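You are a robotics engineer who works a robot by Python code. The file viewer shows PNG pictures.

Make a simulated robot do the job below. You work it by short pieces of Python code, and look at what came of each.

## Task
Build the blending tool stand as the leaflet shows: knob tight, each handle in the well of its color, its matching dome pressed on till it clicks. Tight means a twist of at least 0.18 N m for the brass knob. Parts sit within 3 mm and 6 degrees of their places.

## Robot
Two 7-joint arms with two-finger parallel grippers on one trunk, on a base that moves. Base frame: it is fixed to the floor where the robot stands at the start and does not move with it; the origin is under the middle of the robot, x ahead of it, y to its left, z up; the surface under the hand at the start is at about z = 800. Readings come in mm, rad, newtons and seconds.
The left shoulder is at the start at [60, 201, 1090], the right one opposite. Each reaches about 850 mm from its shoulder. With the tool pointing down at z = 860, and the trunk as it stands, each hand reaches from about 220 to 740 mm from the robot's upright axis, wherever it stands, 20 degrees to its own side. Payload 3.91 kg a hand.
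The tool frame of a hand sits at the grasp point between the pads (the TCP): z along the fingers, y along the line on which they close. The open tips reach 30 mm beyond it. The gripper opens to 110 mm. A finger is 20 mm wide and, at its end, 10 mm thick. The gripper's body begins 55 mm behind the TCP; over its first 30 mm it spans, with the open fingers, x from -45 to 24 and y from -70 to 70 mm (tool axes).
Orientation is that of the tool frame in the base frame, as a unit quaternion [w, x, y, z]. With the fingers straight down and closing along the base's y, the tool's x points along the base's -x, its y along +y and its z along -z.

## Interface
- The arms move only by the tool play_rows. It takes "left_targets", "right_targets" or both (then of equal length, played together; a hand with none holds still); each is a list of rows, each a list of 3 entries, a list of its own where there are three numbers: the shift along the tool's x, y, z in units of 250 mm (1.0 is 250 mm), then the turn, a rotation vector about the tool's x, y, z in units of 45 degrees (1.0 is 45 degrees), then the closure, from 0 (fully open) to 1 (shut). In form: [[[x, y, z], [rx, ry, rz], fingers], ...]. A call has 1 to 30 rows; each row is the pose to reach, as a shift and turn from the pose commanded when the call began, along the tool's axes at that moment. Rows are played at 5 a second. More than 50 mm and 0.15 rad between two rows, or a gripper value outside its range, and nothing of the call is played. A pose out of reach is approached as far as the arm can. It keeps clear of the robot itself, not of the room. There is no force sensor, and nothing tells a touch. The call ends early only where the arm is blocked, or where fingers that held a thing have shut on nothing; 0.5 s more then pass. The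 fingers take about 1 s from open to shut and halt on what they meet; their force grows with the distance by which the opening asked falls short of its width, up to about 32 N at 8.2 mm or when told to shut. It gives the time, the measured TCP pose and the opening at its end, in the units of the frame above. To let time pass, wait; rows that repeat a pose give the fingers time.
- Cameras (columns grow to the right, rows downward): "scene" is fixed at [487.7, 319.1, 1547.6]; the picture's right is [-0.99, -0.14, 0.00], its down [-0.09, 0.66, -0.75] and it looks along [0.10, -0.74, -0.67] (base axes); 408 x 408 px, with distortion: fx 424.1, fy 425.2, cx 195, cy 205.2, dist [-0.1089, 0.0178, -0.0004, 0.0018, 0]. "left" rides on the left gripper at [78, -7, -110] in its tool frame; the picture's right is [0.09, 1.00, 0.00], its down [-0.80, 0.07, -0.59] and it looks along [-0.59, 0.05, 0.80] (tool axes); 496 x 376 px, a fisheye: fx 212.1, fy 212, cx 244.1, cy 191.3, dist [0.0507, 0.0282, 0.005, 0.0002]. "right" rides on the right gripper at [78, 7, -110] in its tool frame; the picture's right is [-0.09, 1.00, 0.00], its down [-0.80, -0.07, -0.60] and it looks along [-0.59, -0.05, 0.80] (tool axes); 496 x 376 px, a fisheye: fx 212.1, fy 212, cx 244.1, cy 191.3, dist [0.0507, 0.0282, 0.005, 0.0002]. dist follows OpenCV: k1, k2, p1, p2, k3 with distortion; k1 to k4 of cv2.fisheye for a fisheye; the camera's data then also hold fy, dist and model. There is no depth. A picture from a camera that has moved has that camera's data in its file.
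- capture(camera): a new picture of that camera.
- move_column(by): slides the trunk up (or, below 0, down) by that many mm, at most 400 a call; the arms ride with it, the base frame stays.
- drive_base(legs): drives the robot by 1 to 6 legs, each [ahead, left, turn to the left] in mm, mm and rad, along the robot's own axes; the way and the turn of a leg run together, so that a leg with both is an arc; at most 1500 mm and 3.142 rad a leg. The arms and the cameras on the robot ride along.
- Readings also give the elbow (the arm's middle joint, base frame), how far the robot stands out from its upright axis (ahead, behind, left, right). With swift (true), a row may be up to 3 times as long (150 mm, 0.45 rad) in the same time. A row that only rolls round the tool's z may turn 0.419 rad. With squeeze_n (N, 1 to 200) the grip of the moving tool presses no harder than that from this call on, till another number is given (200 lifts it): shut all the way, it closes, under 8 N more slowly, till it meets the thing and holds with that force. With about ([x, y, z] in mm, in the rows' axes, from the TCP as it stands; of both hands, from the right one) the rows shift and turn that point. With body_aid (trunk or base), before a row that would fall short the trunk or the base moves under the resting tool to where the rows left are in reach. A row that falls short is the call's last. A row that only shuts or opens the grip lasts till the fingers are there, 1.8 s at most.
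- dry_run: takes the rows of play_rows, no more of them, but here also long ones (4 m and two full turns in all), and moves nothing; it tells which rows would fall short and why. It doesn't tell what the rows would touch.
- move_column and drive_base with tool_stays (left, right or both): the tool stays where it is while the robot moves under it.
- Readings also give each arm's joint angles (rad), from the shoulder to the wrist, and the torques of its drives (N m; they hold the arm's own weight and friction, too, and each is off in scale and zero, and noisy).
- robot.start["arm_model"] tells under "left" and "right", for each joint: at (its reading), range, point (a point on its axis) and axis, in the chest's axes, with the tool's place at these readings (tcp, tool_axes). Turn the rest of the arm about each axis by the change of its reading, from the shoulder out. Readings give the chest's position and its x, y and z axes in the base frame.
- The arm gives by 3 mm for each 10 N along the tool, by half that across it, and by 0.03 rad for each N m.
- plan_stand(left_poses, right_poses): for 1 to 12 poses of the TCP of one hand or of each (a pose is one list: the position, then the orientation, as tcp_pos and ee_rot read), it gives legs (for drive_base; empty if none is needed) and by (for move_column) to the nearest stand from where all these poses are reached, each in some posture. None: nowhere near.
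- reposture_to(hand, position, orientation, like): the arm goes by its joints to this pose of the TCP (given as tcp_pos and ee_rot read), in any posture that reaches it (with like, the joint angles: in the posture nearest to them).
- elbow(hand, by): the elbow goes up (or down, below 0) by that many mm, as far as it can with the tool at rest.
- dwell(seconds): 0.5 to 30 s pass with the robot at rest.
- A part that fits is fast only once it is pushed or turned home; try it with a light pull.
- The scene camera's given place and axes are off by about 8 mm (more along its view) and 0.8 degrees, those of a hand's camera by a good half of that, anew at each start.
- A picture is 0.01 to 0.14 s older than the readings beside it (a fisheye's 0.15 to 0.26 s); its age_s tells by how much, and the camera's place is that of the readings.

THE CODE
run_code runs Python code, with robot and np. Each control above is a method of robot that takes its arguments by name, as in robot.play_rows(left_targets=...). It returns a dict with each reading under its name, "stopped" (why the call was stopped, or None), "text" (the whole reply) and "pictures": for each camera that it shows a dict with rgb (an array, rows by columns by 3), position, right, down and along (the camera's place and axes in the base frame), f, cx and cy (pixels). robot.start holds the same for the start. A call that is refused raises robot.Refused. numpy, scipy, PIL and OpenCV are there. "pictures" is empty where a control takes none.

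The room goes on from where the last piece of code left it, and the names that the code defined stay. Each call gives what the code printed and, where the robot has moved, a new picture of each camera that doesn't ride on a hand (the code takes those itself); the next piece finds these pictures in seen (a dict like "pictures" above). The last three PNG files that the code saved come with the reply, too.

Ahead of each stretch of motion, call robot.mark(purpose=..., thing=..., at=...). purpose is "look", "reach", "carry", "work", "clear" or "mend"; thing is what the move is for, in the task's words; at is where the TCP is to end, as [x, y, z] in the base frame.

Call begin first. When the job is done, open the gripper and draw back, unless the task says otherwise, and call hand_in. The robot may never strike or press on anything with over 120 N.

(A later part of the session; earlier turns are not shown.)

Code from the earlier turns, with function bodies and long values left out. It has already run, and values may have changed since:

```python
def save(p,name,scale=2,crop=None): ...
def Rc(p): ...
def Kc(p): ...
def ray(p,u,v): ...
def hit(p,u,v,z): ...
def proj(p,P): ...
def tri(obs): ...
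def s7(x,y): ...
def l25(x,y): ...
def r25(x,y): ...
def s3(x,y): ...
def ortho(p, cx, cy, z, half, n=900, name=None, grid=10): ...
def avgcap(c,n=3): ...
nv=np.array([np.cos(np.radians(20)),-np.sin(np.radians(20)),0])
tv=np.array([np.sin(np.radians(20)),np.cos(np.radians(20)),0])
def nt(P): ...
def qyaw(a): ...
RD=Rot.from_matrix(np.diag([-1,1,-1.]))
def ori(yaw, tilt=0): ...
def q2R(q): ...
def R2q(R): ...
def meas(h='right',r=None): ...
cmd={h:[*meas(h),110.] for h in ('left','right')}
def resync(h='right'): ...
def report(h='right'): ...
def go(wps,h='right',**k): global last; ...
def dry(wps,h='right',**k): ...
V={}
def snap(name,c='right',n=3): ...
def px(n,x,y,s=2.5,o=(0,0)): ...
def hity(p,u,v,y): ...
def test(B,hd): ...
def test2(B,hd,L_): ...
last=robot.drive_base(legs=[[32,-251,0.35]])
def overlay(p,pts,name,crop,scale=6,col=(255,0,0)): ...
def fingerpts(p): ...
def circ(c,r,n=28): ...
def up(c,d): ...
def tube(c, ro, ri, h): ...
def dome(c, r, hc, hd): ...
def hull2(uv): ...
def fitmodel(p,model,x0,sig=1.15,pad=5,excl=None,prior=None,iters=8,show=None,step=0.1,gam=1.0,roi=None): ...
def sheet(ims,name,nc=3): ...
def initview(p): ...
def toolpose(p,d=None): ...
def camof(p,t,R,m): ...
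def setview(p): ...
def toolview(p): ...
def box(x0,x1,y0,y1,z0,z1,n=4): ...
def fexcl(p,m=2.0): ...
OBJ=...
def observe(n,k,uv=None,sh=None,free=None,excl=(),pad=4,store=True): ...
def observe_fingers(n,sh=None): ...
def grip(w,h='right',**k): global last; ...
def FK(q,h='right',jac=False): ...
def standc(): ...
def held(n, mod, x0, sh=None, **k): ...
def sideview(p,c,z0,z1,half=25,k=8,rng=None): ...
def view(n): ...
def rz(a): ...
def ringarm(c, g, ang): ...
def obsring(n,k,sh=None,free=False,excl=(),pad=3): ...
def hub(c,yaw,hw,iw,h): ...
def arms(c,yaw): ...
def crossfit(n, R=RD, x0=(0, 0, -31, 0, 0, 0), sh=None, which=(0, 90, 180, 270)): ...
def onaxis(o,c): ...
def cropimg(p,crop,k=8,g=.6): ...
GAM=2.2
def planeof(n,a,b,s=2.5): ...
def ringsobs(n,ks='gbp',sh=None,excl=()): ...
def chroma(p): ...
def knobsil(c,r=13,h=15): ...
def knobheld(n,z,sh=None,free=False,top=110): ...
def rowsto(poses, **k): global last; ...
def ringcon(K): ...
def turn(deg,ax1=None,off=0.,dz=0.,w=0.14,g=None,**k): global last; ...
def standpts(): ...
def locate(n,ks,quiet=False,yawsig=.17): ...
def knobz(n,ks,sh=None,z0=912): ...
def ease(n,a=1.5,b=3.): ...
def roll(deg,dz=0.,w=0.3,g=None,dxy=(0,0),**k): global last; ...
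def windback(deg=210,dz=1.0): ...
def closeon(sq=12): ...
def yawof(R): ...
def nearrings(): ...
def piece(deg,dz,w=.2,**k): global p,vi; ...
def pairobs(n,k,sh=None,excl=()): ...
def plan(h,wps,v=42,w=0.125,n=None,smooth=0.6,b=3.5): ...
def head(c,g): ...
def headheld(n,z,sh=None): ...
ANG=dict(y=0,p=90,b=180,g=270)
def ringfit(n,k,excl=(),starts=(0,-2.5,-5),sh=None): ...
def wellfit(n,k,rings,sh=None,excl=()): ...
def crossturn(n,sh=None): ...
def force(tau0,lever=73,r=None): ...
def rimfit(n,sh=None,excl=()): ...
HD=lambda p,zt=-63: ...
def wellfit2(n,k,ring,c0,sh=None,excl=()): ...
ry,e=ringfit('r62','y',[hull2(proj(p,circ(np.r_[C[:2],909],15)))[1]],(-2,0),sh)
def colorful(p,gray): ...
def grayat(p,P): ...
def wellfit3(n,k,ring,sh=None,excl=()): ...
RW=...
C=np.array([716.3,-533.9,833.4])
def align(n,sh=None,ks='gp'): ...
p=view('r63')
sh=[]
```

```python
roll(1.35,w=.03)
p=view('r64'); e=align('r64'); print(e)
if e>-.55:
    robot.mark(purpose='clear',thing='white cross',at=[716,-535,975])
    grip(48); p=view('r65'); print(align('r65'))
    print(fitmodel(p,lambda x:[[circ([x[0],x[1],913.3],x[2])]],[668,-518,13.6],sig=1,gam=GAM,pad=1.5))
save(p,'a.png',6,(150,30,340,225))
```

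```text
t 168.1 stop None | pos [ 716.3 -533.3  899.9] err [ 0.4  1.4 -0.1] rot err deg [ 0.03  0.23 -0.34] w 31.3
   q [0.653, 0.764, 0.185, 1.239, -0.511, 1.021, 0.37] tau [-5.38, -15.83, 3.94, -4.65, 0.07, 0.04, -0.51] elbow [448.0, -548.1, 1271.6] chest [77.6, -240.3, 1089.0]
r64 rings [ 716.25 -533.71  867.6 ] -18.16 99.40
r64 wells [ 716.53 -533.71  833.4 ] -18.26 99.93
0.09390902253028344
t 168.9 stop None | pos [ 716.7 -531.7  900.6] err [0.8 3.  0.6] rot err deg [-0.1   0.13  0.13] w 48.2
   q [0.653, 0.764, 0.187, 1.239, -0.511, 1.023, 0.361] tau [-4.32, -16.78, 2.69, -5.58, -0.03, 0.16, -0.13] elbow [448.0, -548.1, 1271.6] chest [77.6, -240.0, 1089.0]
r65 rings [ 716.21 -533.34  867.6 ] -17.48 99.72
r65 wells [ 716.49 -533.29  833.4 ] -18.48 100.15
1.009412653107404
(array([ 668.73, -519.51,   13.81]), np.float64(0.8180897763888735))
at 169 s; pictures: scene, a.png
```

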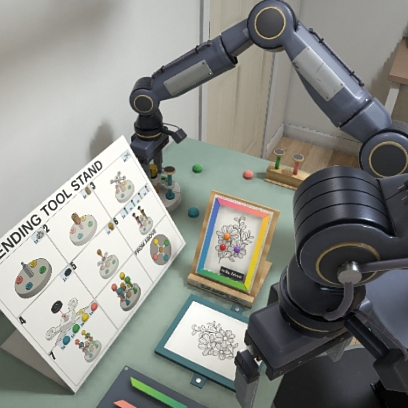

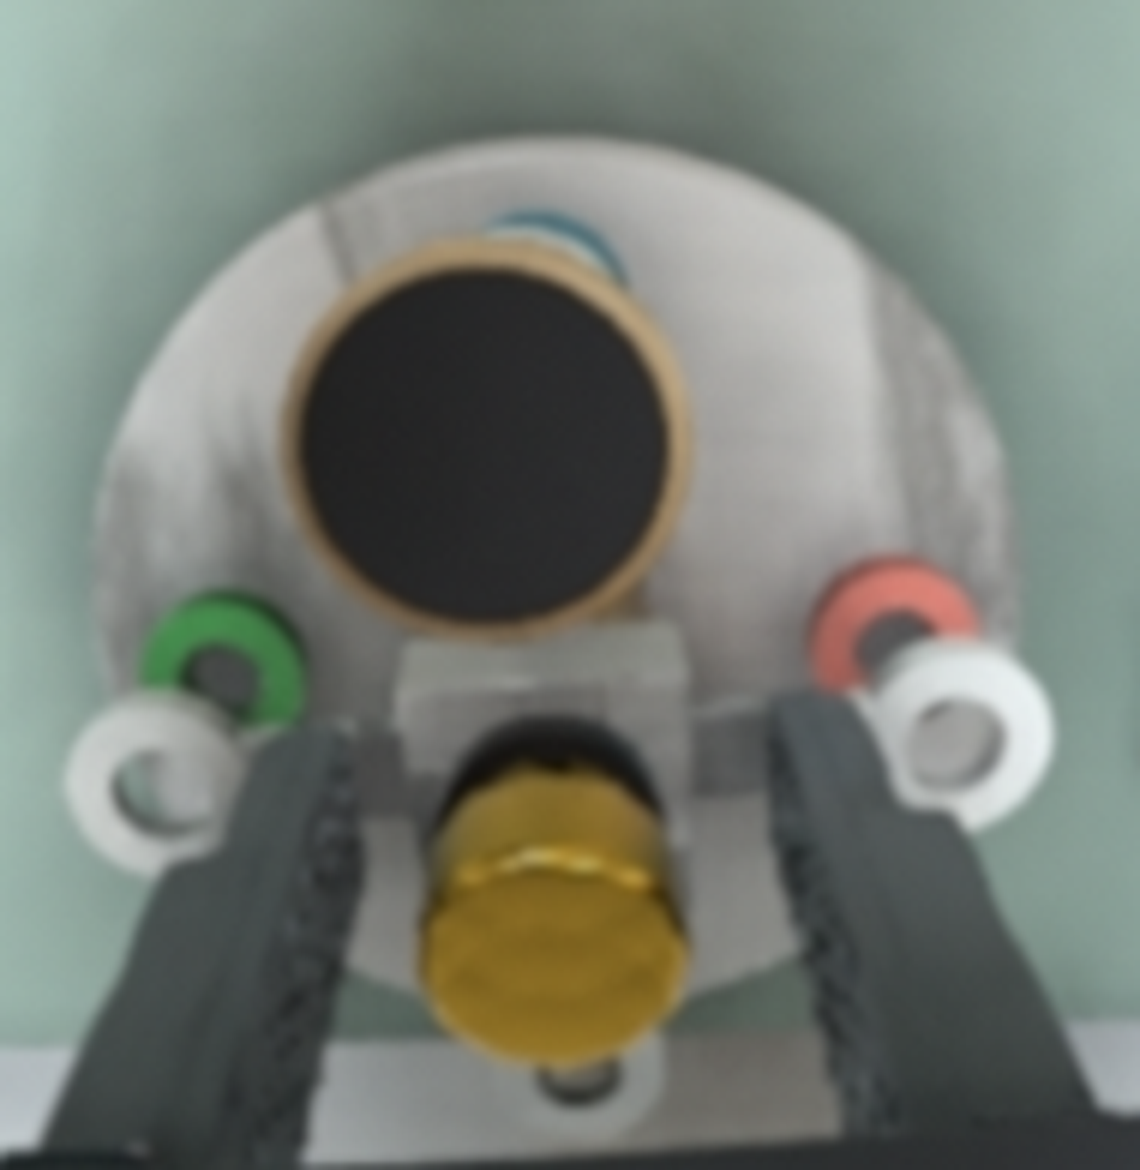

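```python
def basepose(n):
    W={}
    for k in 'gp':
        r_,e=ringfit(n,k,(),(-2,0)); W[k]=(r_,wellfit3(n,k,r_))
    o=[]
    for i in (1,0):
        d=W['p'][i]-W['g'][i]; o+=[(W['p'][i]+W['g'][i])/2,np.degrees(np.arctan2(d[1],d[0]))-90]
    return o
for n in ('r60','r61','r62','r63','r64','r65'):
    cw,yw,cr,yr=basepose(n); x,_=fitmodel(V[n],lambda x:[[circ([x[0],x[1],913.3],x[2])]],[669,-518,13.6],sig=1,gam=GAM,pad=1.5)
    wb=cw+rz(yw).apply([-50,0,0]); rb=cr+rz(yr).apply([-50,0,0]); print(n,'ring',nt(rb-wb)[:2],'head',nt(np.r_[x[:2],0]-wb)[:2],x[2])
```

```text
r60 ring [-0.27  0.2 ] head [0.31 0.9 ] 13.659462978451375
r61 ring [-0.27  1.64] head [0.12 0.57] 13.792088165738127
r62 ring [-0.14  1.7 ] head [0.74 0.61] 13.760958314076122
r63 ring [-0.33  1.  ] head [0.53 0.97] 13.563322157385585
r64 ring [-0.26 -0.18] head [ 0.38 -0.26] 13.721382779731618
r65 ring [-0.21 -1.03] head [ 0.38 -2.07] 13.823995202245527
at 169 s; pictures: none, as the robot has not moved
```

```python
robot.mark(purpose='mend',thing='white cross, 1 degree past square',at=[716,-534,900])
closeon(32); roll(-1.75,w=.03)
robot.mark(purpose='clear',thing='white cross',at=[716,-535,975])
grip(48); p=view('r66')
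cw,yw,cr,yr=basepose('r66'); x,_=fitmodel(p,lambda x:[[circ([x[0],x[1],913.3],x[2])]],[669,-518,13.6],sig=1,gam=GAM,pad=1.5)
wb=cw+rz(yw).apply([-50,0,0]); print(cw,yw,cr,yr,'head',nt(np.r_[x[:2],0]-wb)[:2],x[2]);observe('r66','gdome',store=False)
sheet([cropimg(V[n],(150,30,340,225),4,1) for n in ('r63','r66')],'a.png')
```

```text
t 169.9 stop None | pos [ 715.5 -533.2  900.9] err [-0.4  1.5  0.9] rot err deg [-0.11  0.02  0.13] w 31.3
   q [0.654, 0.764, 0.187, 1.239, -0.511, 1.019, 0.36] tau [-4.52, -16.48, 3.03, -4.47, 0.35, 0.2, -0.12] elbow [447.4, -548.5, 1273.6] chest [77.7, -240.2, 1089.0]
t 170.8 stop None | pos [ 715.5 -533.1  900.9] err [-0.4  1.6  0.9] rot err deg [-0.08  0.24  0.73] w 31.3
   q [0.651, 0.764, 0.183, 1.239, -0.508, 1.019, 0.377] tau [-5.53, -16.27, 2.7, -5.01, 0.6, 0.16, 0.27] elbow [451.1, -548.7, 1271.8] chest [77.6, -240.3, 1089.0]
t 171.6 stop None | pos [ 715.7 -532.5  901.6] err [-0.2  2.2  1.6] rot err deg [-0.09  0.13  0.14] w 48.1
   q [0.649, 0.766, 0.18, 1.237, -0.506, 1.021, 0.387] tau [-4.43, -16.85, 2.43, -5.52, 0.01, 0.11, -0.04] elbow [449.4, -546.8, 1270.1] chest [77.6, -240.1, 1089.0]
[ 716.08 -533.92  833.4 ] -18.752592987683116 [ 715.78 -534.02  867.6 ] -19.063251028629736 head [0.35 0.73] 13.810120913603534
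r66 gdome [ 617.93 -678.7 ] z 799.7 rms 9.7
at 172 s; pictures: scene, a.png
```

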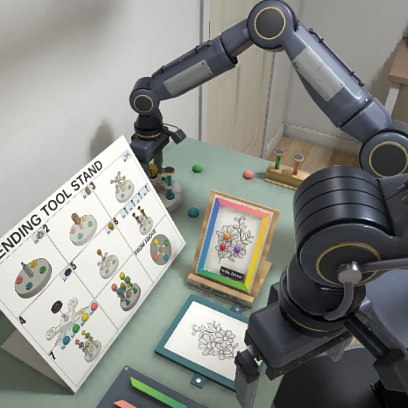

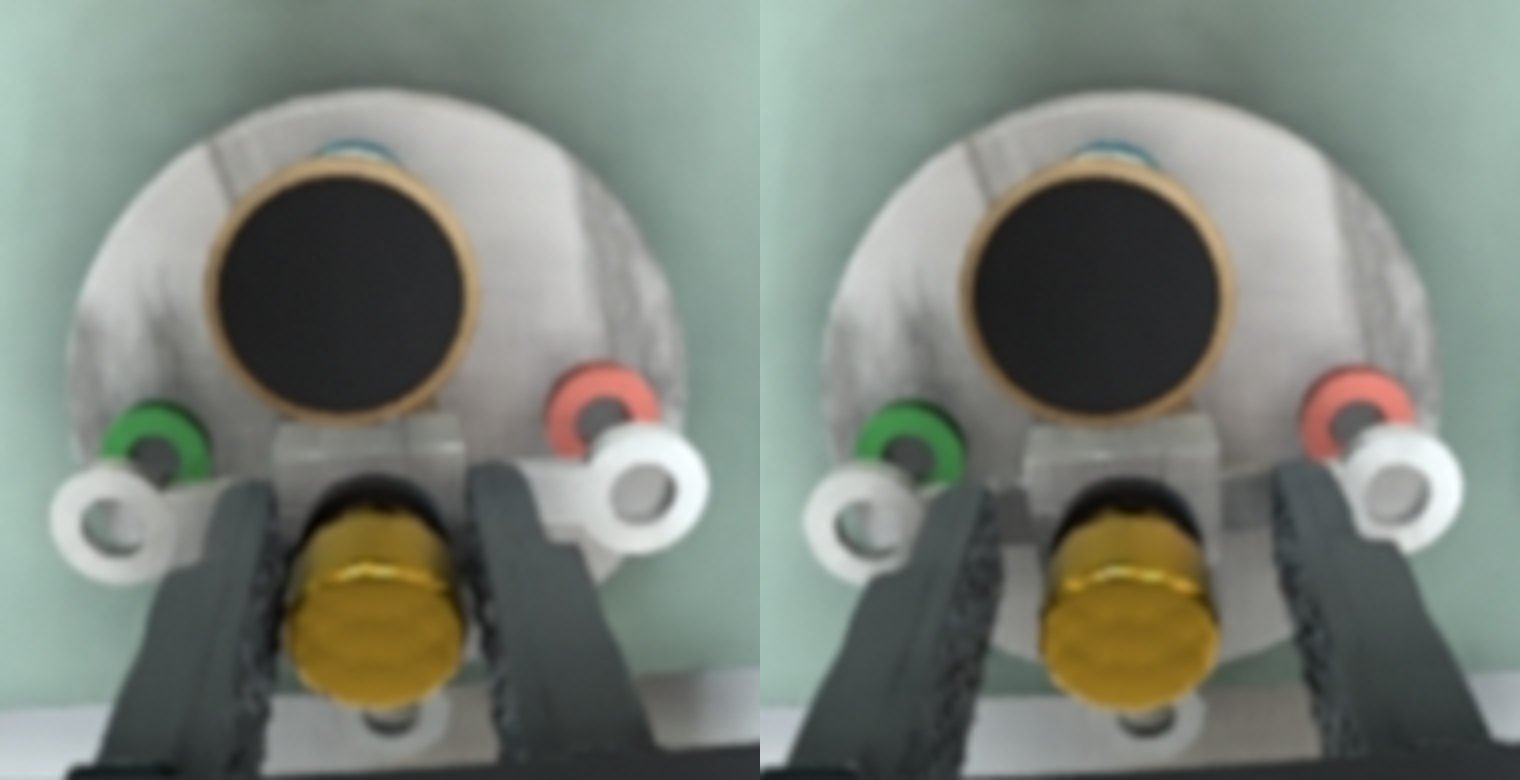

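```python
C=np.array([716.2,-533.8,833.4]); YAW=-18.7
for k in 'gbpy':
    OBJ[k+'well'][0]=C+rz(YAW+ANG[k]).apply([50,0,0]); OBJ[k+'ring'][0]=np.array([715.95,-533.85,867.6])+rz(YAW-.3+ANG[k]).apply([50,0,0])
print({k:OBJ[k+'ring'][0] for k in 'gbpy'})
robot.mark(purpose='reach',thing='green handle',at=[391,-674,908])
G=np.array([390.3,-674.2,908.5])
go([([715.9,-534.7,985],None,None),(G+[0,0,75],ori(-20),None),(G,None,None)],v=36,smooth=.45)
p=view('r67'); print(headheld('r67',-17.5)); save(p,'a.png',5,(160,60,330,220))
```

```text
{'g': array([ 699.67, -581.13,  867.6 ]), 'b': array([ 668.67, -517.57,  867.6 ]), 'p': array([ 732.23, -486.57,  867.6 ]), 'y': array([ 763.23, -550.13,  867.6 ])}
t 175.5 stop None | pos [ 390.8 -672.   908.5] err [0.5 2.2 0. ] rot err deg [0.  0.  0.3] w 48.1
   q [1.257, 0.182, -0.016, 2.096, -0.192, 0.536, -0.431] tau [-0.87, -10.77, 0.46, -3.42, -0.09, 0.05, -0.07] elbow [275.4, -558.8, 1384.4] chest [76.7, -240.1, 1089.4]
(array([ 0.29,  0.81, 13.36]), np.float64(2.4339570145329))
at 176 s; pictures: scene, a.png
```

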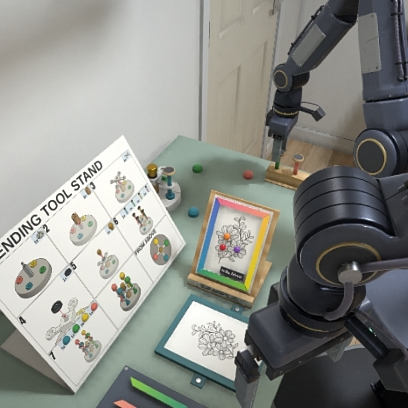

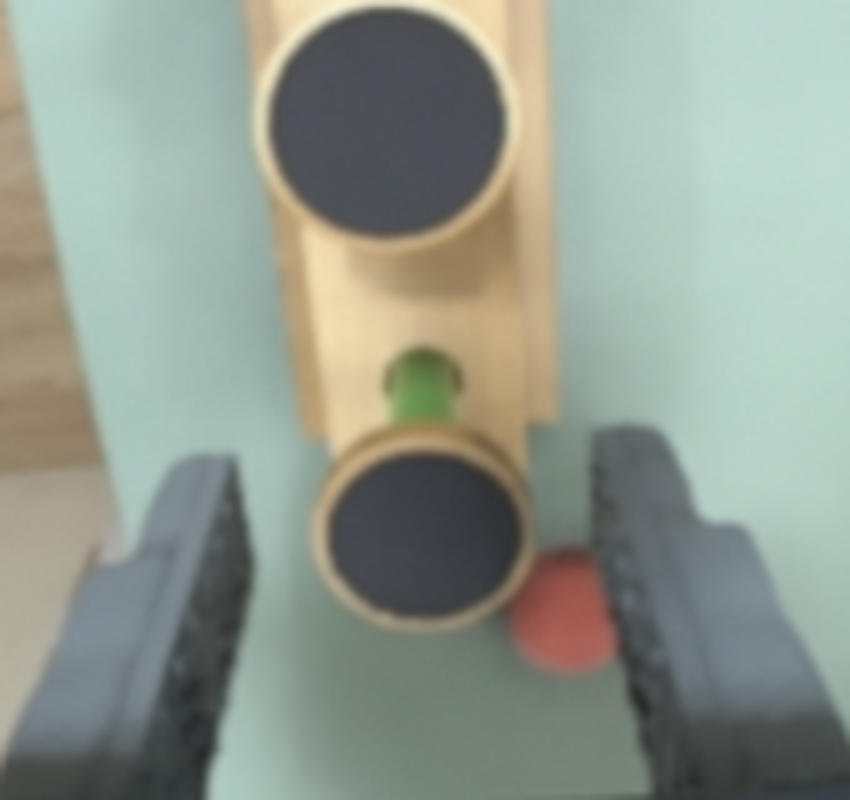

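```python
def closeat(P,sq):
    R_=cmd['right'][1]; rowsto([(P,R_,0)]*5,squeeze_n=sq)
closeat(G+.7*tv,25)
assert 26<last['right_gripper_width']<30
robot.mark(purpose='carry',thing='green handle',at=[700,-581,930])
T_=OBJ['gring'][0]*[1,1,0]+[-.4,-1.0,0]
go([(cmd['right'][0]+[0,0,100],None,None),(T_+[0,0,1008],ori(25),None),(T_+[0,0,980],None,None)],v=34,smooth=.45)
def tipcheck(n,k,starts=(0,),excl=()):
    global p
    p=view(n); x,_=headheld(n,-17.3); t,R=toolpose(p); Rh=R*RD.inv(); sh=[]
    ex=[hull2(proj(p,t+Rh.apply(P)))[1] for P in (np.r_[circ([x[0],0,-17],16.5),circ([x[0],0,-25],16.5)],np.r_[circ([x[0],0,-25],7.2),circ([x[0],0,-105],7.2)])]+list(excl)
    r_,e=ringfit(n,k,ex,starts,sh); w=wellfit3(n,k,r_,sh,ex); tip=t+Rh.apply([x[0],0,-105])
    print('head',x,'tool',t,'tip',tip,'ring',r_,'well',w,'ring-tip',r_-tip,'in hand',Rh.inv().apply(r_-tip))
    overlay(p,proj(p,np.vstack([t+Rh.apply(circ([x[0],0,z],r,40)) for z,r in ((-105,4.5),(-103,6),(-75,6),(-50,6))]+[circ(r_,6.75,40),circ(r_,12.6,40)])),'a.png',(225,100,265,150),20)
    sheet(sh+[cropimg(p,(150,60,340,225),3,1)],'b.png'); return (r_-tip)*[1,1,0]
d=tipcheck('r68','g')
```

```text
t 177.5 stop None | pos [ 390.8 -671.8  908.7] err [0.26 1.74 0.2 ] rot err deg [ 0.04  0.23 -0.04] w 28.5
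   q [1.251, 0.182, -0.019, 2.094, -0.197, 0.541, -0.419] tau [-0.47, -10.51, 0.56, -3.61, -0.01, 0.04, -0.1] elbow [274.9, -562.8, 1383.1] chest [76.7, -240.1, 1089.4]
t 181.0 stop None | pos [ 698.3 -580.4  980.7] err [-0.97  1.73  0.7 ] rot err deg [-0.02  0.11 -0.04] w 28.5
   q [0.766, 0.614, 0.288, 1.21, -0.499, 1.19, -0.476] tau [-3.54, -16.28, 2.52, -5.38, 0.01, -0.03, -0.07] elbow [408.1, -571.2, 1302.9] chest [76.5, -239.3, 1090.1]
head [ 1.28  0.04 14.21] tool [ 698.81 -581.15  981.16] tip [ 699.86 -580.62  876.16] ring [ 699.74 -581.24  867.6 ] well [ 699.46 -581.7   833.4 ] ring-tip [-0.12 -0.62 -8.56] in hand [-0.36 -0.52 -8.56]
at 181 s; pictures: scene, a.png, b.png
```

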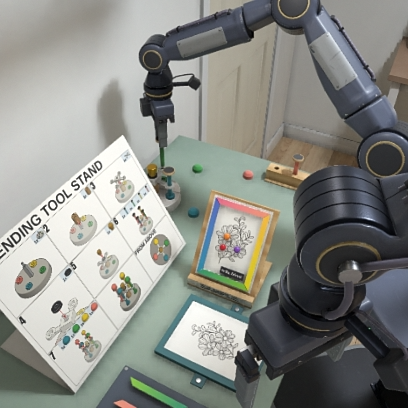

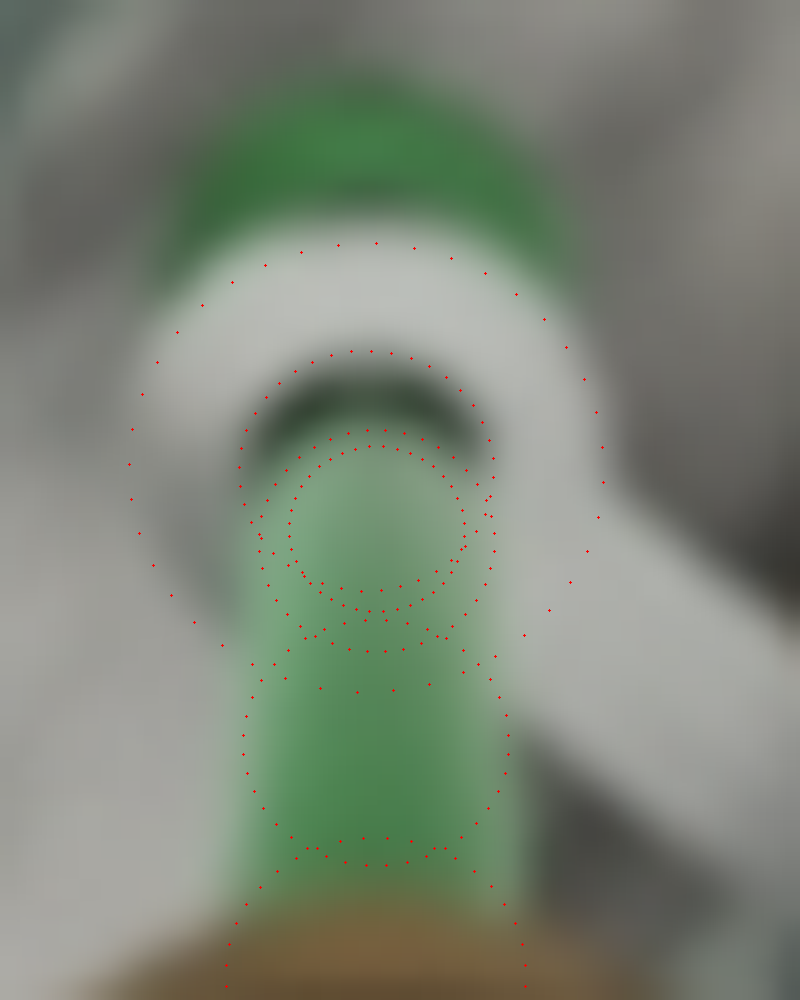

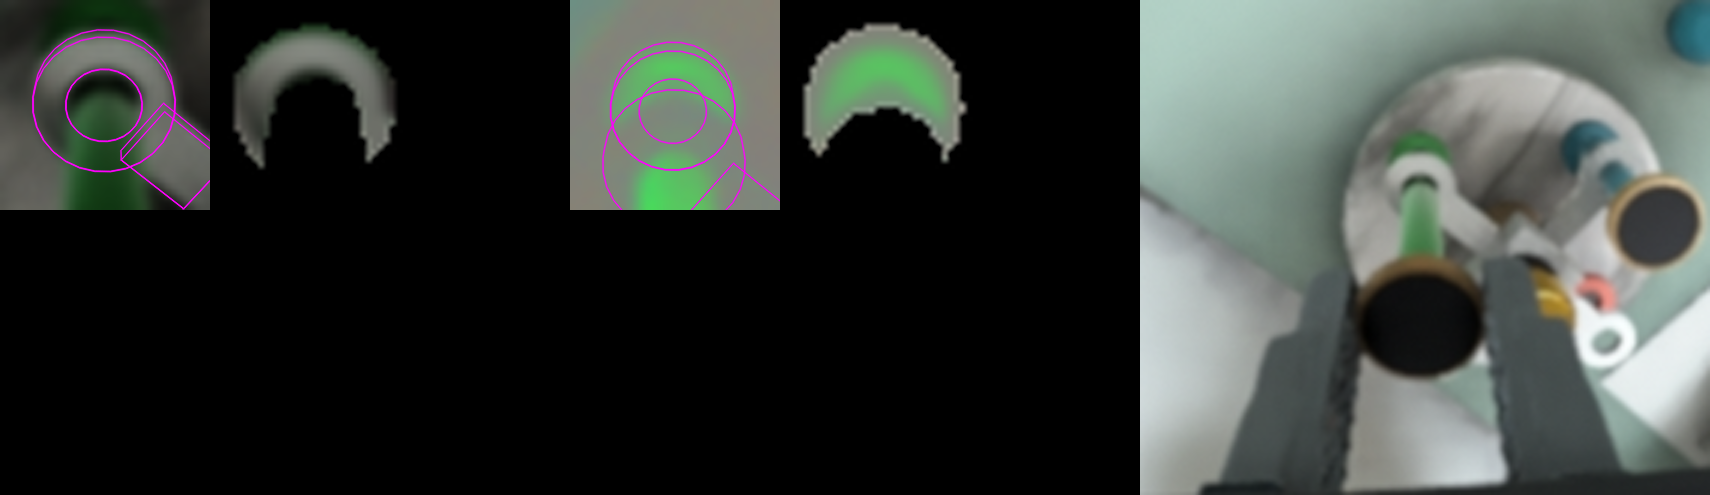

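```python
def insert(d):
    P=cmd['right'][0]+d; t0=np.array(last['right_joint torques'])
    go([(P+[0,0,-3],None,None),(np.r_[P[:2],966],None,None)],v=6,smooth=.2,b=2)
    F=force(t0,105); ez=last['right_tcp_pos'][2]-966; print('F',F,ez)
    if ez>2.5 or F[2]<-6: return False
    go([(np.r_[P[:2],934],None,None)],v=8,b=3)
    F=force(t0+[0,-.8,0,.2,0,0,0],105); ez=last['right_tcp_pos'][2]-934; print('F',F,ez)
    if ez>2.5 or F[2]<-6: return False
    go([(np.r_[P[:2],929.6],None,None)],v=6,b=2); print('F',force(t0+[0,-.8,0,.2,0,0,0],105)); return True
print(insert(np.array([-.15,-.7,0])))
p=view('r69'); print(headheld('r69',-17.3))
sheet([cropimg(p,(205,90,285,190),8,1),cropimg(snap('s4','scene'),(140,145,190,205),13,1)],'a.png')
```

```text
t 182.3 stop None | pos [ 700.  -581.   967.1] err [0.88 1.83 1.1 ] rot err deg [-0.02  0.11 -0.04] w 28.5
   q [0.77, 0.635, 0.281, 1.216, -0.504, 1.161, -0.475] tau [-3.37, -16.04, 2.72, -6.01, 0.02, 0.12, -0.12] elbow [411.0, -572.1, 1298.0] chest [76.5, -239.3, 1090.1]
F [-0.39  0.03  1.16] 1.1000000000000227
t 184.0 stop None | pos [ 700.  -581.7  934.7] err [0.88 1.13 0.7 ] rot err deg [ 0.11  0.02 -0.04] w 28.5
   q [0.778, 0.681, 0.264, 1.239, -0.515, 1.091, -0.466] tau [-4.35, -16.21, 2.37, -5.07, -0.07, -0.02, -0.06] elbow [421.9, -574.7, 1286.1] chest [76.5, -239.3, 1090.1]
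F [ 0.04 -0.11 -0.73] 0.7000000000000455
t 184.9 stop None | pos [ 699.7 -583.   929.6] err [ 0.58 -0.17  0.  ] rot err deg [-0.11 -0.02 -0.04] w 28.5
   q [0.778, 0.684, 0.26, 1.246, -0.52, 1.077, -0.463] tau [-4.26, -15.98, 2.47, -4.62, 0.07, 0.14, -0.01] elbow [421.1, -573.8, 1286.1] chest [76.4, -239.3, 1090.1]
F [-0.48  0.39 -1.03]
True
(array([ 1.19,  0.09, 14.1 ]), np.float64(2.8945531341735893))
at 185 s; pictures: scene, a.png
```

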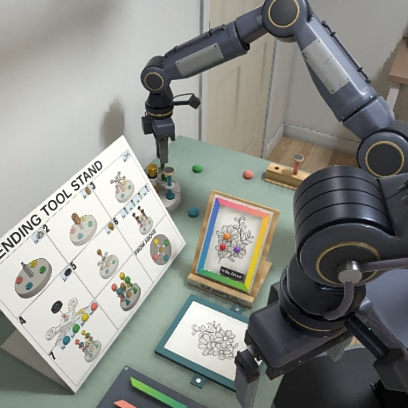

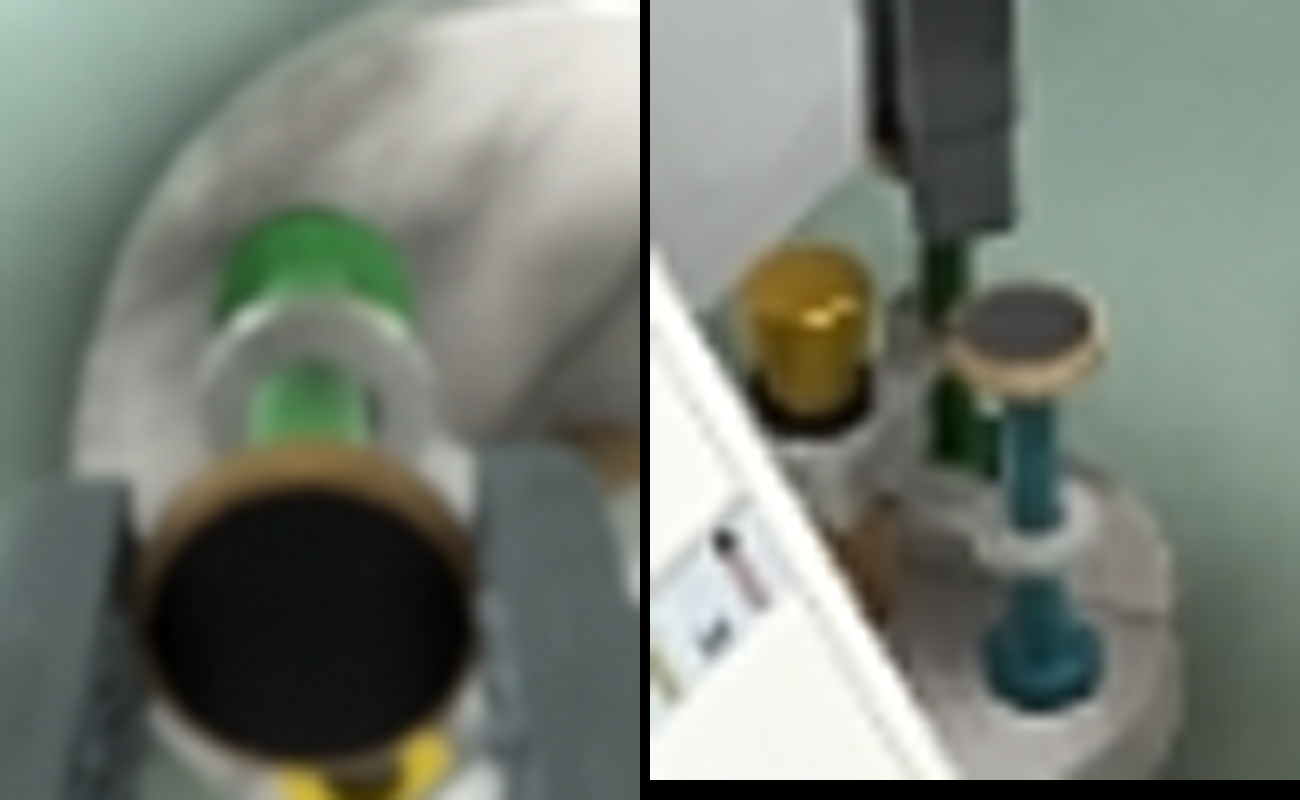

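```python
robot.mark(purpose='clear',thing='green handle',at=[699,-583,985])
grip(44)
robot.mark(purpose='reach',thing='yellow handle',at=[238,-619,908])
G=np.array([238.2,-619.2,908.5])
wp=[(cmd['right'][0]+[0,0,58],None,None),(G+[0,0,78],ori(-20),None),(G,None,None)]
dry(wp,v=38,smooth=.45); go(wp,v=38,smooth=.45)
p=view('r70'); print(headheld('r70',-17.5)); save(p,'a.png',5,(160,60,330,220))
```

```text
t 185.7 stop None | pos [ 699.7 -581.7  929.1] err [ 0.58  1.13 -0.5 ] rot err deg [-0.02  0.11 -0.04] w 44.1
   q [0.778, 0.686, 0.26, 1.246, -0.52, 1.077, -0.463] tau [-3.64, -16.88, 2.87, -5.69, 0.02, 0.1, -0.12] elbow [421.1, -573.8, 1286.1] chest [76.5, -239.3, 1090.0]
19 every row is in reach
t 190.6 stop None | pos [ 239.5 -617.8  908.9] err [1.3 1.4 0.4] rot err deg [-0.13 -0.09  0.08] w 44.1
   q [1.185, -0.012, -0.572, 2.477, 0.187, 0.333, -1.229] tau [0.35, -5.54, 0.12, -2.77, 0.01, 0.0, -0.06] elbow [237.7, -513.3, 1409.3] chest [75.9, -239.4, 1091.1]
(array([-0.01,  0.28, 13.45]), np.float64(3.3268552434407055))
at 191 s; pictures: scene, a.png
```

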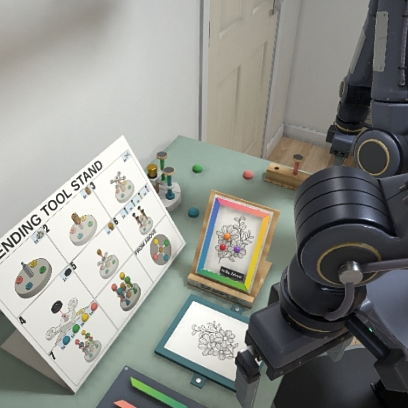

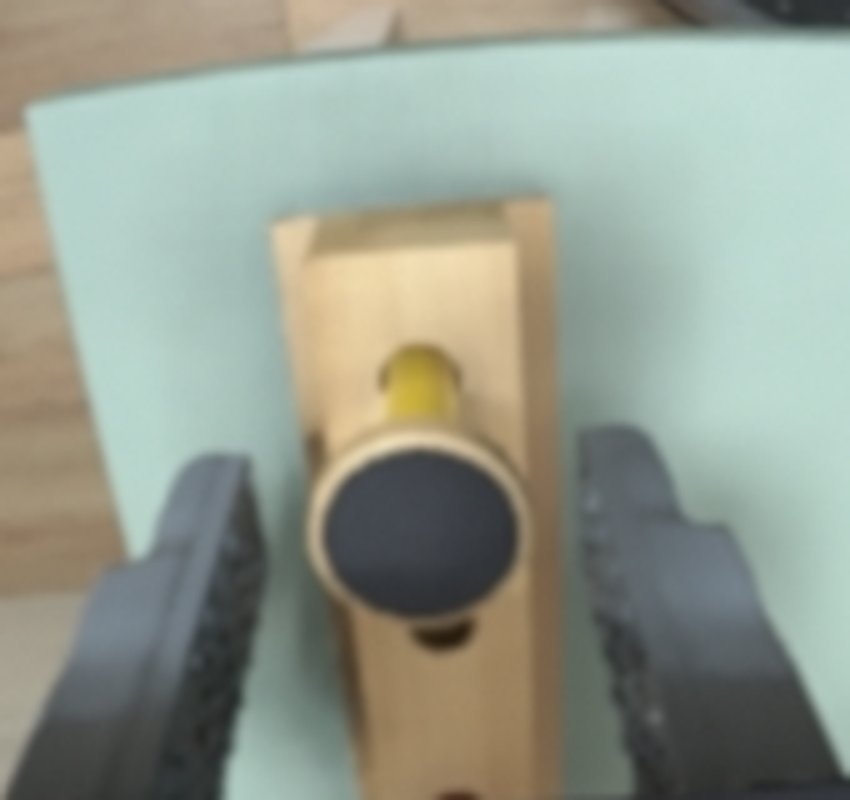

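```python
closeon(25)
assert 26<last['right_gripper_width']<30
robot.mark(purpose='carry',thing='yellow handle',at=[763,-550,930])
T_=OBJ['yring'][0]*[1,1,0]+[-.1,-1.0,0]
wp=[(cmd['right'][0]+[0,0,100],None,None),([620,-570,1042],None,None),(T_+[0,0,1042],None,None),(T_+[0,0,980],None,None)]
dry(wp+[(T_+[0,0,929],None,None)],v=38,smooth=.4); go(wp,v=38,smooth=.4)
d=tipcheck('r71','y')
```

```text
t 191.8 stop None | pos [ 239.5 -617.7  908.5] err [1.3 1.5 0. ] rot err deg [-0.11  0.02  0.08] w 28.4
   q [1.185, -0.01, -0.571, 2.475, 0.183, 0.333, -1.223] tau [0.92, -6.34, -0.36, -2.16, 0.01, -0.05, -0.12] elbow [237.7, -513.3, 1409.3] chest [75.9, -239.4, 1091.1]
23 every row is in reach
t 197.0 stop None | pos [ 763.1 -549.8  980.6] err [-0.03  1.33  0.6 ] rot err deg [-0.13 -0.09 -0.04] w 28.4
   q [0.693, 0.815, 0.412, 0.895, -0.632, 1.356, 0.375] tau [-4.24, -18.25, 3.0, -5.32, 0.04, 0.01, -0.07] elbow [456.3, -558.1, 1252.4] chest [77.0, -240.5, 1088.5]
head [ 0.1   0.05 13.92] tool [ 763.32 -550.61  980.12] tip [ 763.46 -550.95  875.12] ring [ 762.58 -550.2   867.6 ] well [ 762.08 -549.61  833.4 ] ring-tip [-0.88  0.75 -7.52] in hand [-1.09  0.43 -7.51]
at 197 s; pictures: scene, a.png, b.png
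```

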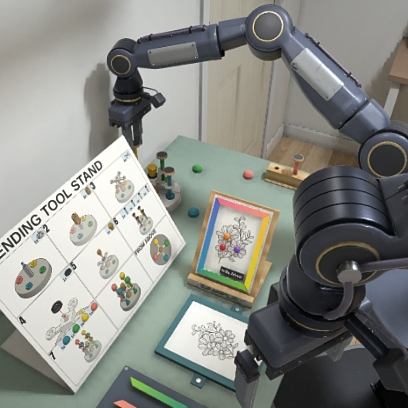

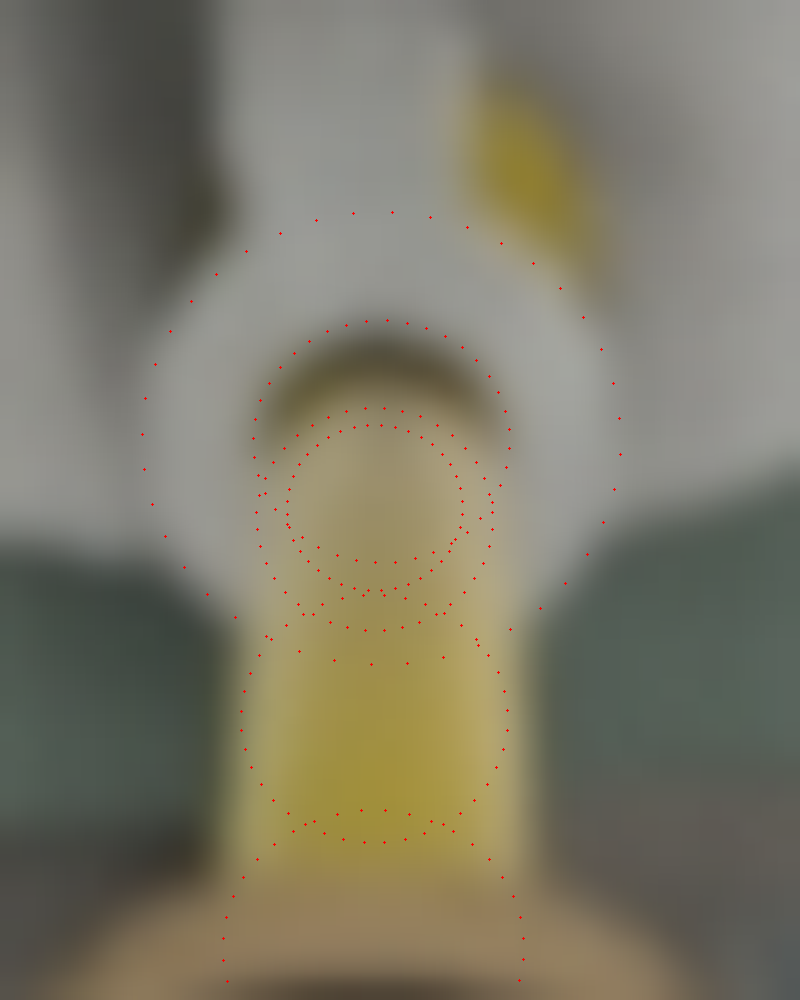

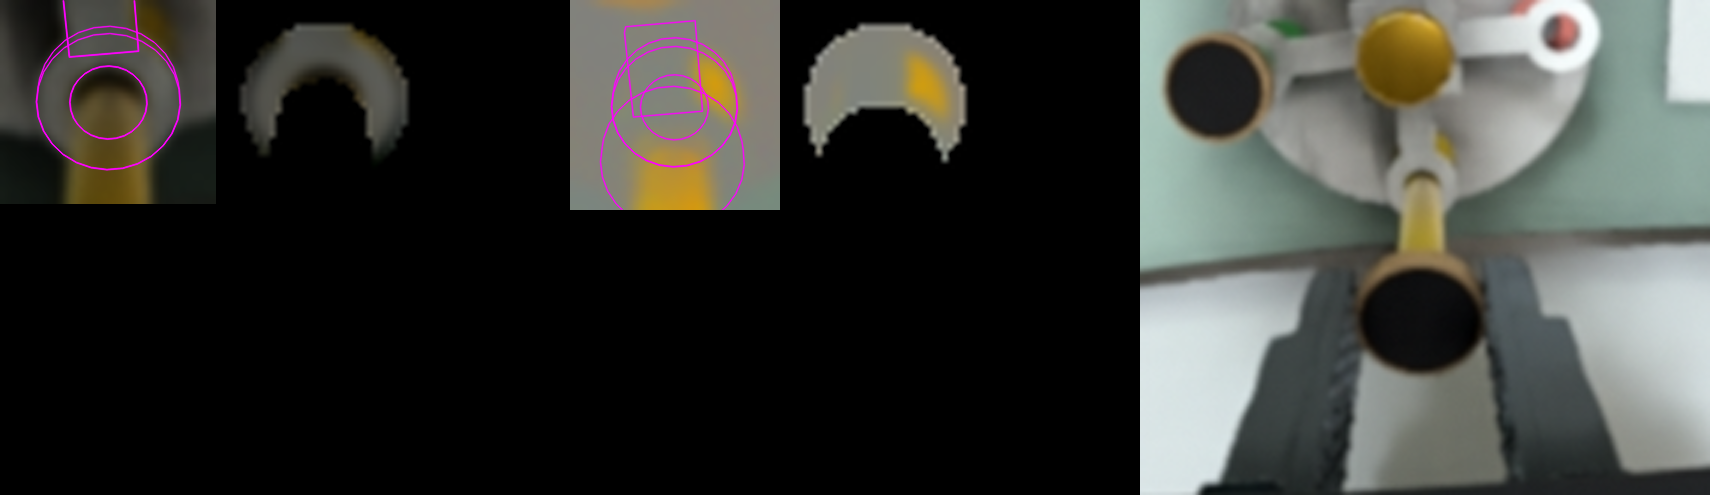

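```python
def insert(d):
    P=cmd['right'][0]+d; t0=np.array(last['right_joint torques'])
    go([(P+[0,0,-3],None,None),(np.r_[P[:2],966],None,None)],v=6,smooth=.2,b=2)
    F=force(t0,105); ez=last['right_tcp_pos'][2]-966; print('F',F,ez)
    if ez>2.5 or F[2]<-6: return False
    go([(np.r_[P[:2],929.3],None,None)],v=8,b=3)
    F=force(t0+[0,-.8,0,.2,0,0,0],105); ez=last['right_tcp_pos'][2]-929.3; print('F',F,ez)
    return ez<3
print(insert(np.array([-.6,.65,0])))
p=view('r72'); print(headheld('r72',-17.3)); save(p,'a.png',2.5)
```

```text
t 198.2 stop None | pos [ 762.2 -548.6  966.6] err [-0.33  1.88  0.6 ] rot err deg [-0.13 -0.09 -0.04] w 28.4
   q [0.698, 0.829, 0.405, 0.911, -0.635, 1.325, 0.38] tau [-4.82, -17.64, 3.13, -5.53, 0.12, 0.14, -0.11] elbow [458.2, -559.9, 1249.2] chest [77.1, -240.6, 1088.5]
F [-0.35  0.31  0.34] 0.6000000000000227
t 199.9 stop None | pos [ 763.2 -550.5  932.3] err [ 0.67 -0.02  3.  ] rot err deg [-0.25 -0.07 -0.04] w 28.4
   q [0.709, 0.873, 0.386, 0.941, -0.642, 1.25, 0.393] tau [-5.17, -17.24, 2.87, -4.46, 0.1, -0.04, -0.03] elbow [462.7, -560.7, 1234.3] chest [77.0, -240.6, 1088.5]
F [ 0.21  0.4  -2.32] 3.0
False
(array([-0.22, -0.05, 13.92]), np.float64(1.7365545166227885))
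at 200 s; pictures: scene, a.png
```

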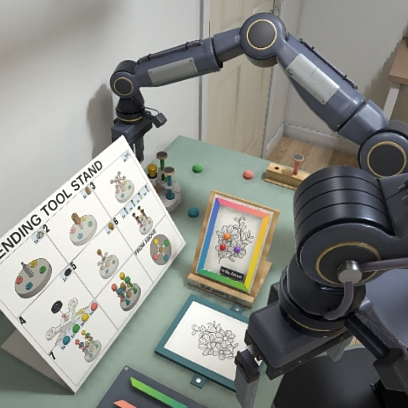

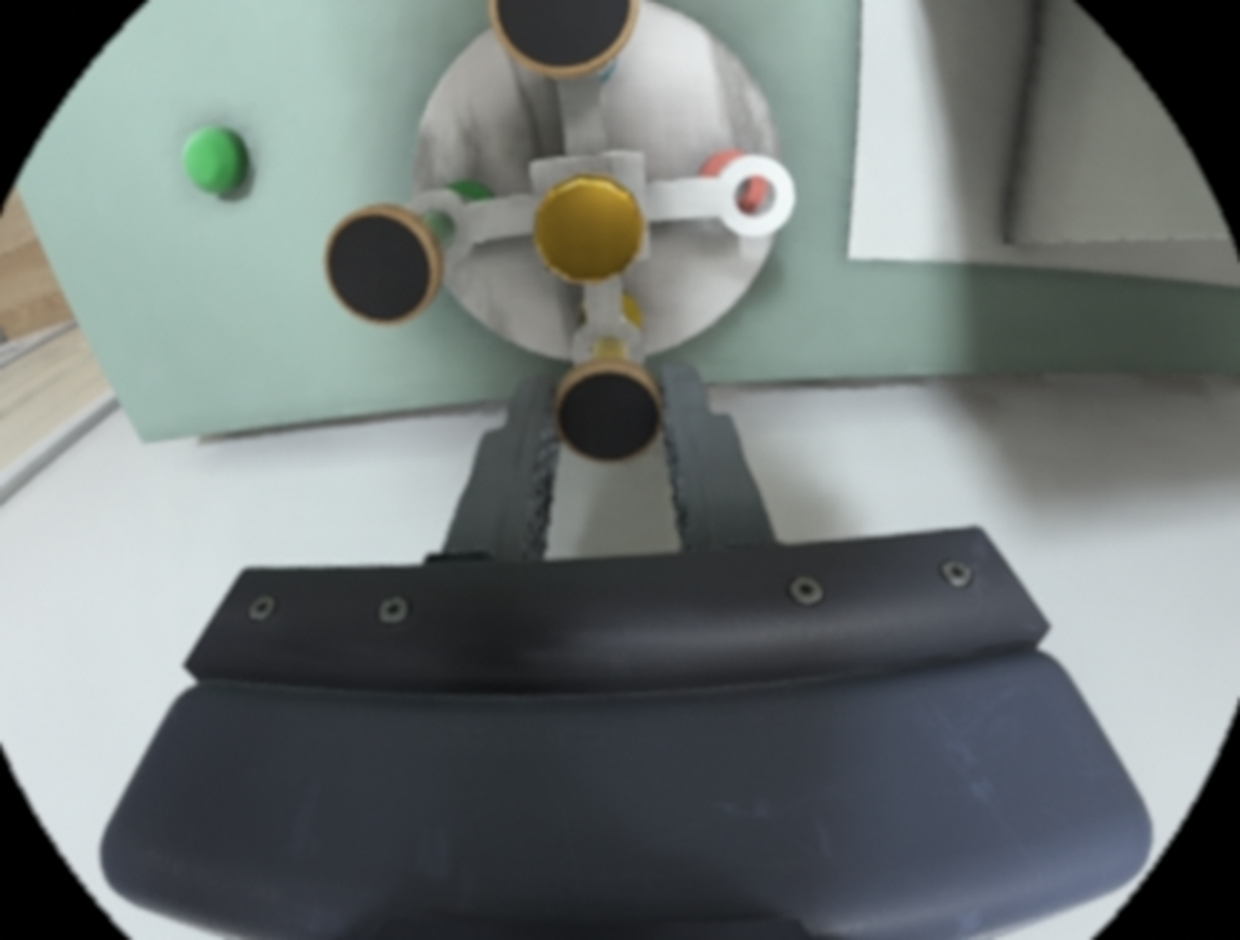

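```python
print(p['tpic'])
robot.mark(purpose='clear',thing='yellow handle',at=[763,-550,985])
grip(44)
p=view('r73'); print(headheld('r73',-16.5),toolpose(p)[0])
robot.mark(purpose='reach',thing='pink handle',at=[340,-655,908])
G=np.array([339.6,-655.6,908.5])
wp=[(cmd['right'][0]+[0,0,58],None,None),(G+[0,0,78],None,None),(G,None,None)]
go(wp,v=38,smooth=.45)
p=view('r74'); print(headheld('r74',-17.5)); save(p,'a.png',5,(160,60,330,220))
T_=OBJ['pring'][0]*[1,1,0]+[-.3,-.8,0]
wp=[(G+[0,0,100],None,None),(T_-110*nv-50*tv+[0,0,1040],ori(70),None),(T_+[0,0,1040],None,None),(T_+[0,0,980],None,None)]
dry(wp+[(T_+[0,0,929],None,None)],v=38,smooth=.4)
# leaflet's upper right corner from two hand views
print(nt(tri([px('r7',1231,636),(V['s0'],367/3-.33,405/3-.33)])[0]))
for n,pts in (('r7',[(858,3),(1000,175),(1100,325),(1180,490),(1229,630)]),('r2',[(664,225),(640,400),(625,548)])):
    o=[]
    for a in pts:
        q,u,v=px(n,*a); d_=ray(q,u,v); N=nv*266-np.array([0,0,154.]); s=(N@(nv*694+[0,0,800])-N@q['position'])/(N@d_); o.append(nt(q['position']+s*d_))
    print(np.array(o))
```

```text
[ 762.05 -549.63  931.85]
t 200.7 stop None | pos [ 763.1 -548.2  929. ] err [ 0.57  2.28 -0.3 ] rot err deg [-0.23  0.04 -0.04] w 44.3
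   q [0.709, 0.876, 0.384, 0.941, -0.642, 1.248, 0.393] tau [-4.49, -18.58, 3.19, -5.17, 0.04, 0.05, -0.1] elbow [464.1, -562.4, 1233.3] chest [77.0, -240.5, 1088.5]
(array([ 2.69, -0.67, 13.47]), np.float64(1.1878658155474957)) [ 762.73 -548.44  929.74]
t 204.6 stop None | pos [ 340.7 -653.7  908.5] err [1.1 1.9 0. ] rot err deg [-0.23  0.04 -0.04] w 44.3
   q [1.415, 0.099, 0.028, 2.244, -0.152, 0.456, -0.565] tau [-0.34, -9.52, 0.23, -2.9, -0.12, -0.02, -0.05] elbow [252.7, -544.9, 1394.7] chest [76.2, -241.5, 1090.0]
(array([-0.3 ,  0.85, 13.32]), np.float64(3.889376557255165))
25 every row is in reach
[ 849.94 -142.32 1062.13]
[[ 733.45 -149.98  868.13]
 [ 791.58 -151.92  968.54]
 [ 815.86 -150.03 1010.48]
 [ 834.44 -149.07 1042.57]
 [ 847.43 -148.57 1065.02]]
[[ 700.17 -147.49  810.66]
 [ 781.72 -149.31  951.52]
 [ 826.9  -147.11 1029.55]]
at 205 s; pictures: scene, a.png
```

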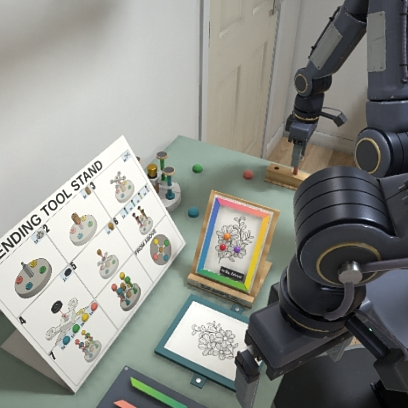

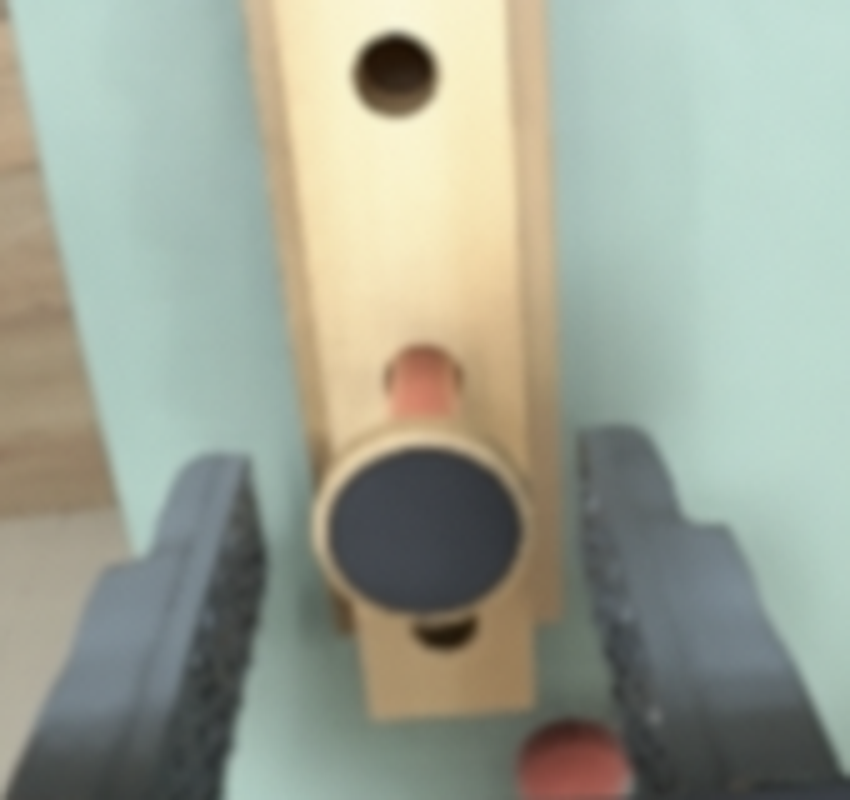

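```python
closeat(G+.7*tv,25)
assert 26<last['right_gripper_width']<30
robot.mark(purpose='carry',thing='pink handle',at=[732,-487,930])
wp[0]=(cmd['right'][0]+[0,0,100],None,None)
go(wp,v=36,smooth=.4)
d=tipcheck('r75','p'); save(snap('s5','scene'),'c.png',7,(90,60,230,220))
```

```text
t 207.1 stop None | pos [ 339.2 -654.8  909.4] err [-0.64  0.14  0.9 ] rot err deg [-0.07  0.25 -0.04] w 28.5
   q [1.41, 0.098, 0.028, 2.244, -0.161, 0.459, -0.555] tau [0.52, -8.09, 0.24, -3.51, 0.01, 0.06, -0.1] elbow [252.7, -544.9, 1394.7] chest [76.1, -241.4, 1090.0]
t 212.5 stop None | pos [ 730.6 -486.2  978.9] err [-1.33  1.17 -1.1 ] rot err deg [ 0.23 -0.12  0.05] w 28.5
   q [0.733, 0.752, 0.606, 1.161, -0.768, 1.299, -0.953] tau [-4.86, -16.28, 3.82, -4.82, -0.09, 0.0, -0.04] elbow [438.7, -566.4, 1269.4] chest [76.7, -239.8, 1089.4]
head [ 1.22  0.12 13.86] tool [ 730.69 -485.5   979.33] tip [ 731.29 -484.07  874.33] ring [ 731.46 -484.56  867.6 ] well [ 730.98 -484.93  833.4 ] ring-tip [ 0.17 -0.49 -6.73] in hand [-0.43 -0.33 -6.73]
at 213 s; pictures: scene, a.png, b.png, c.png
```

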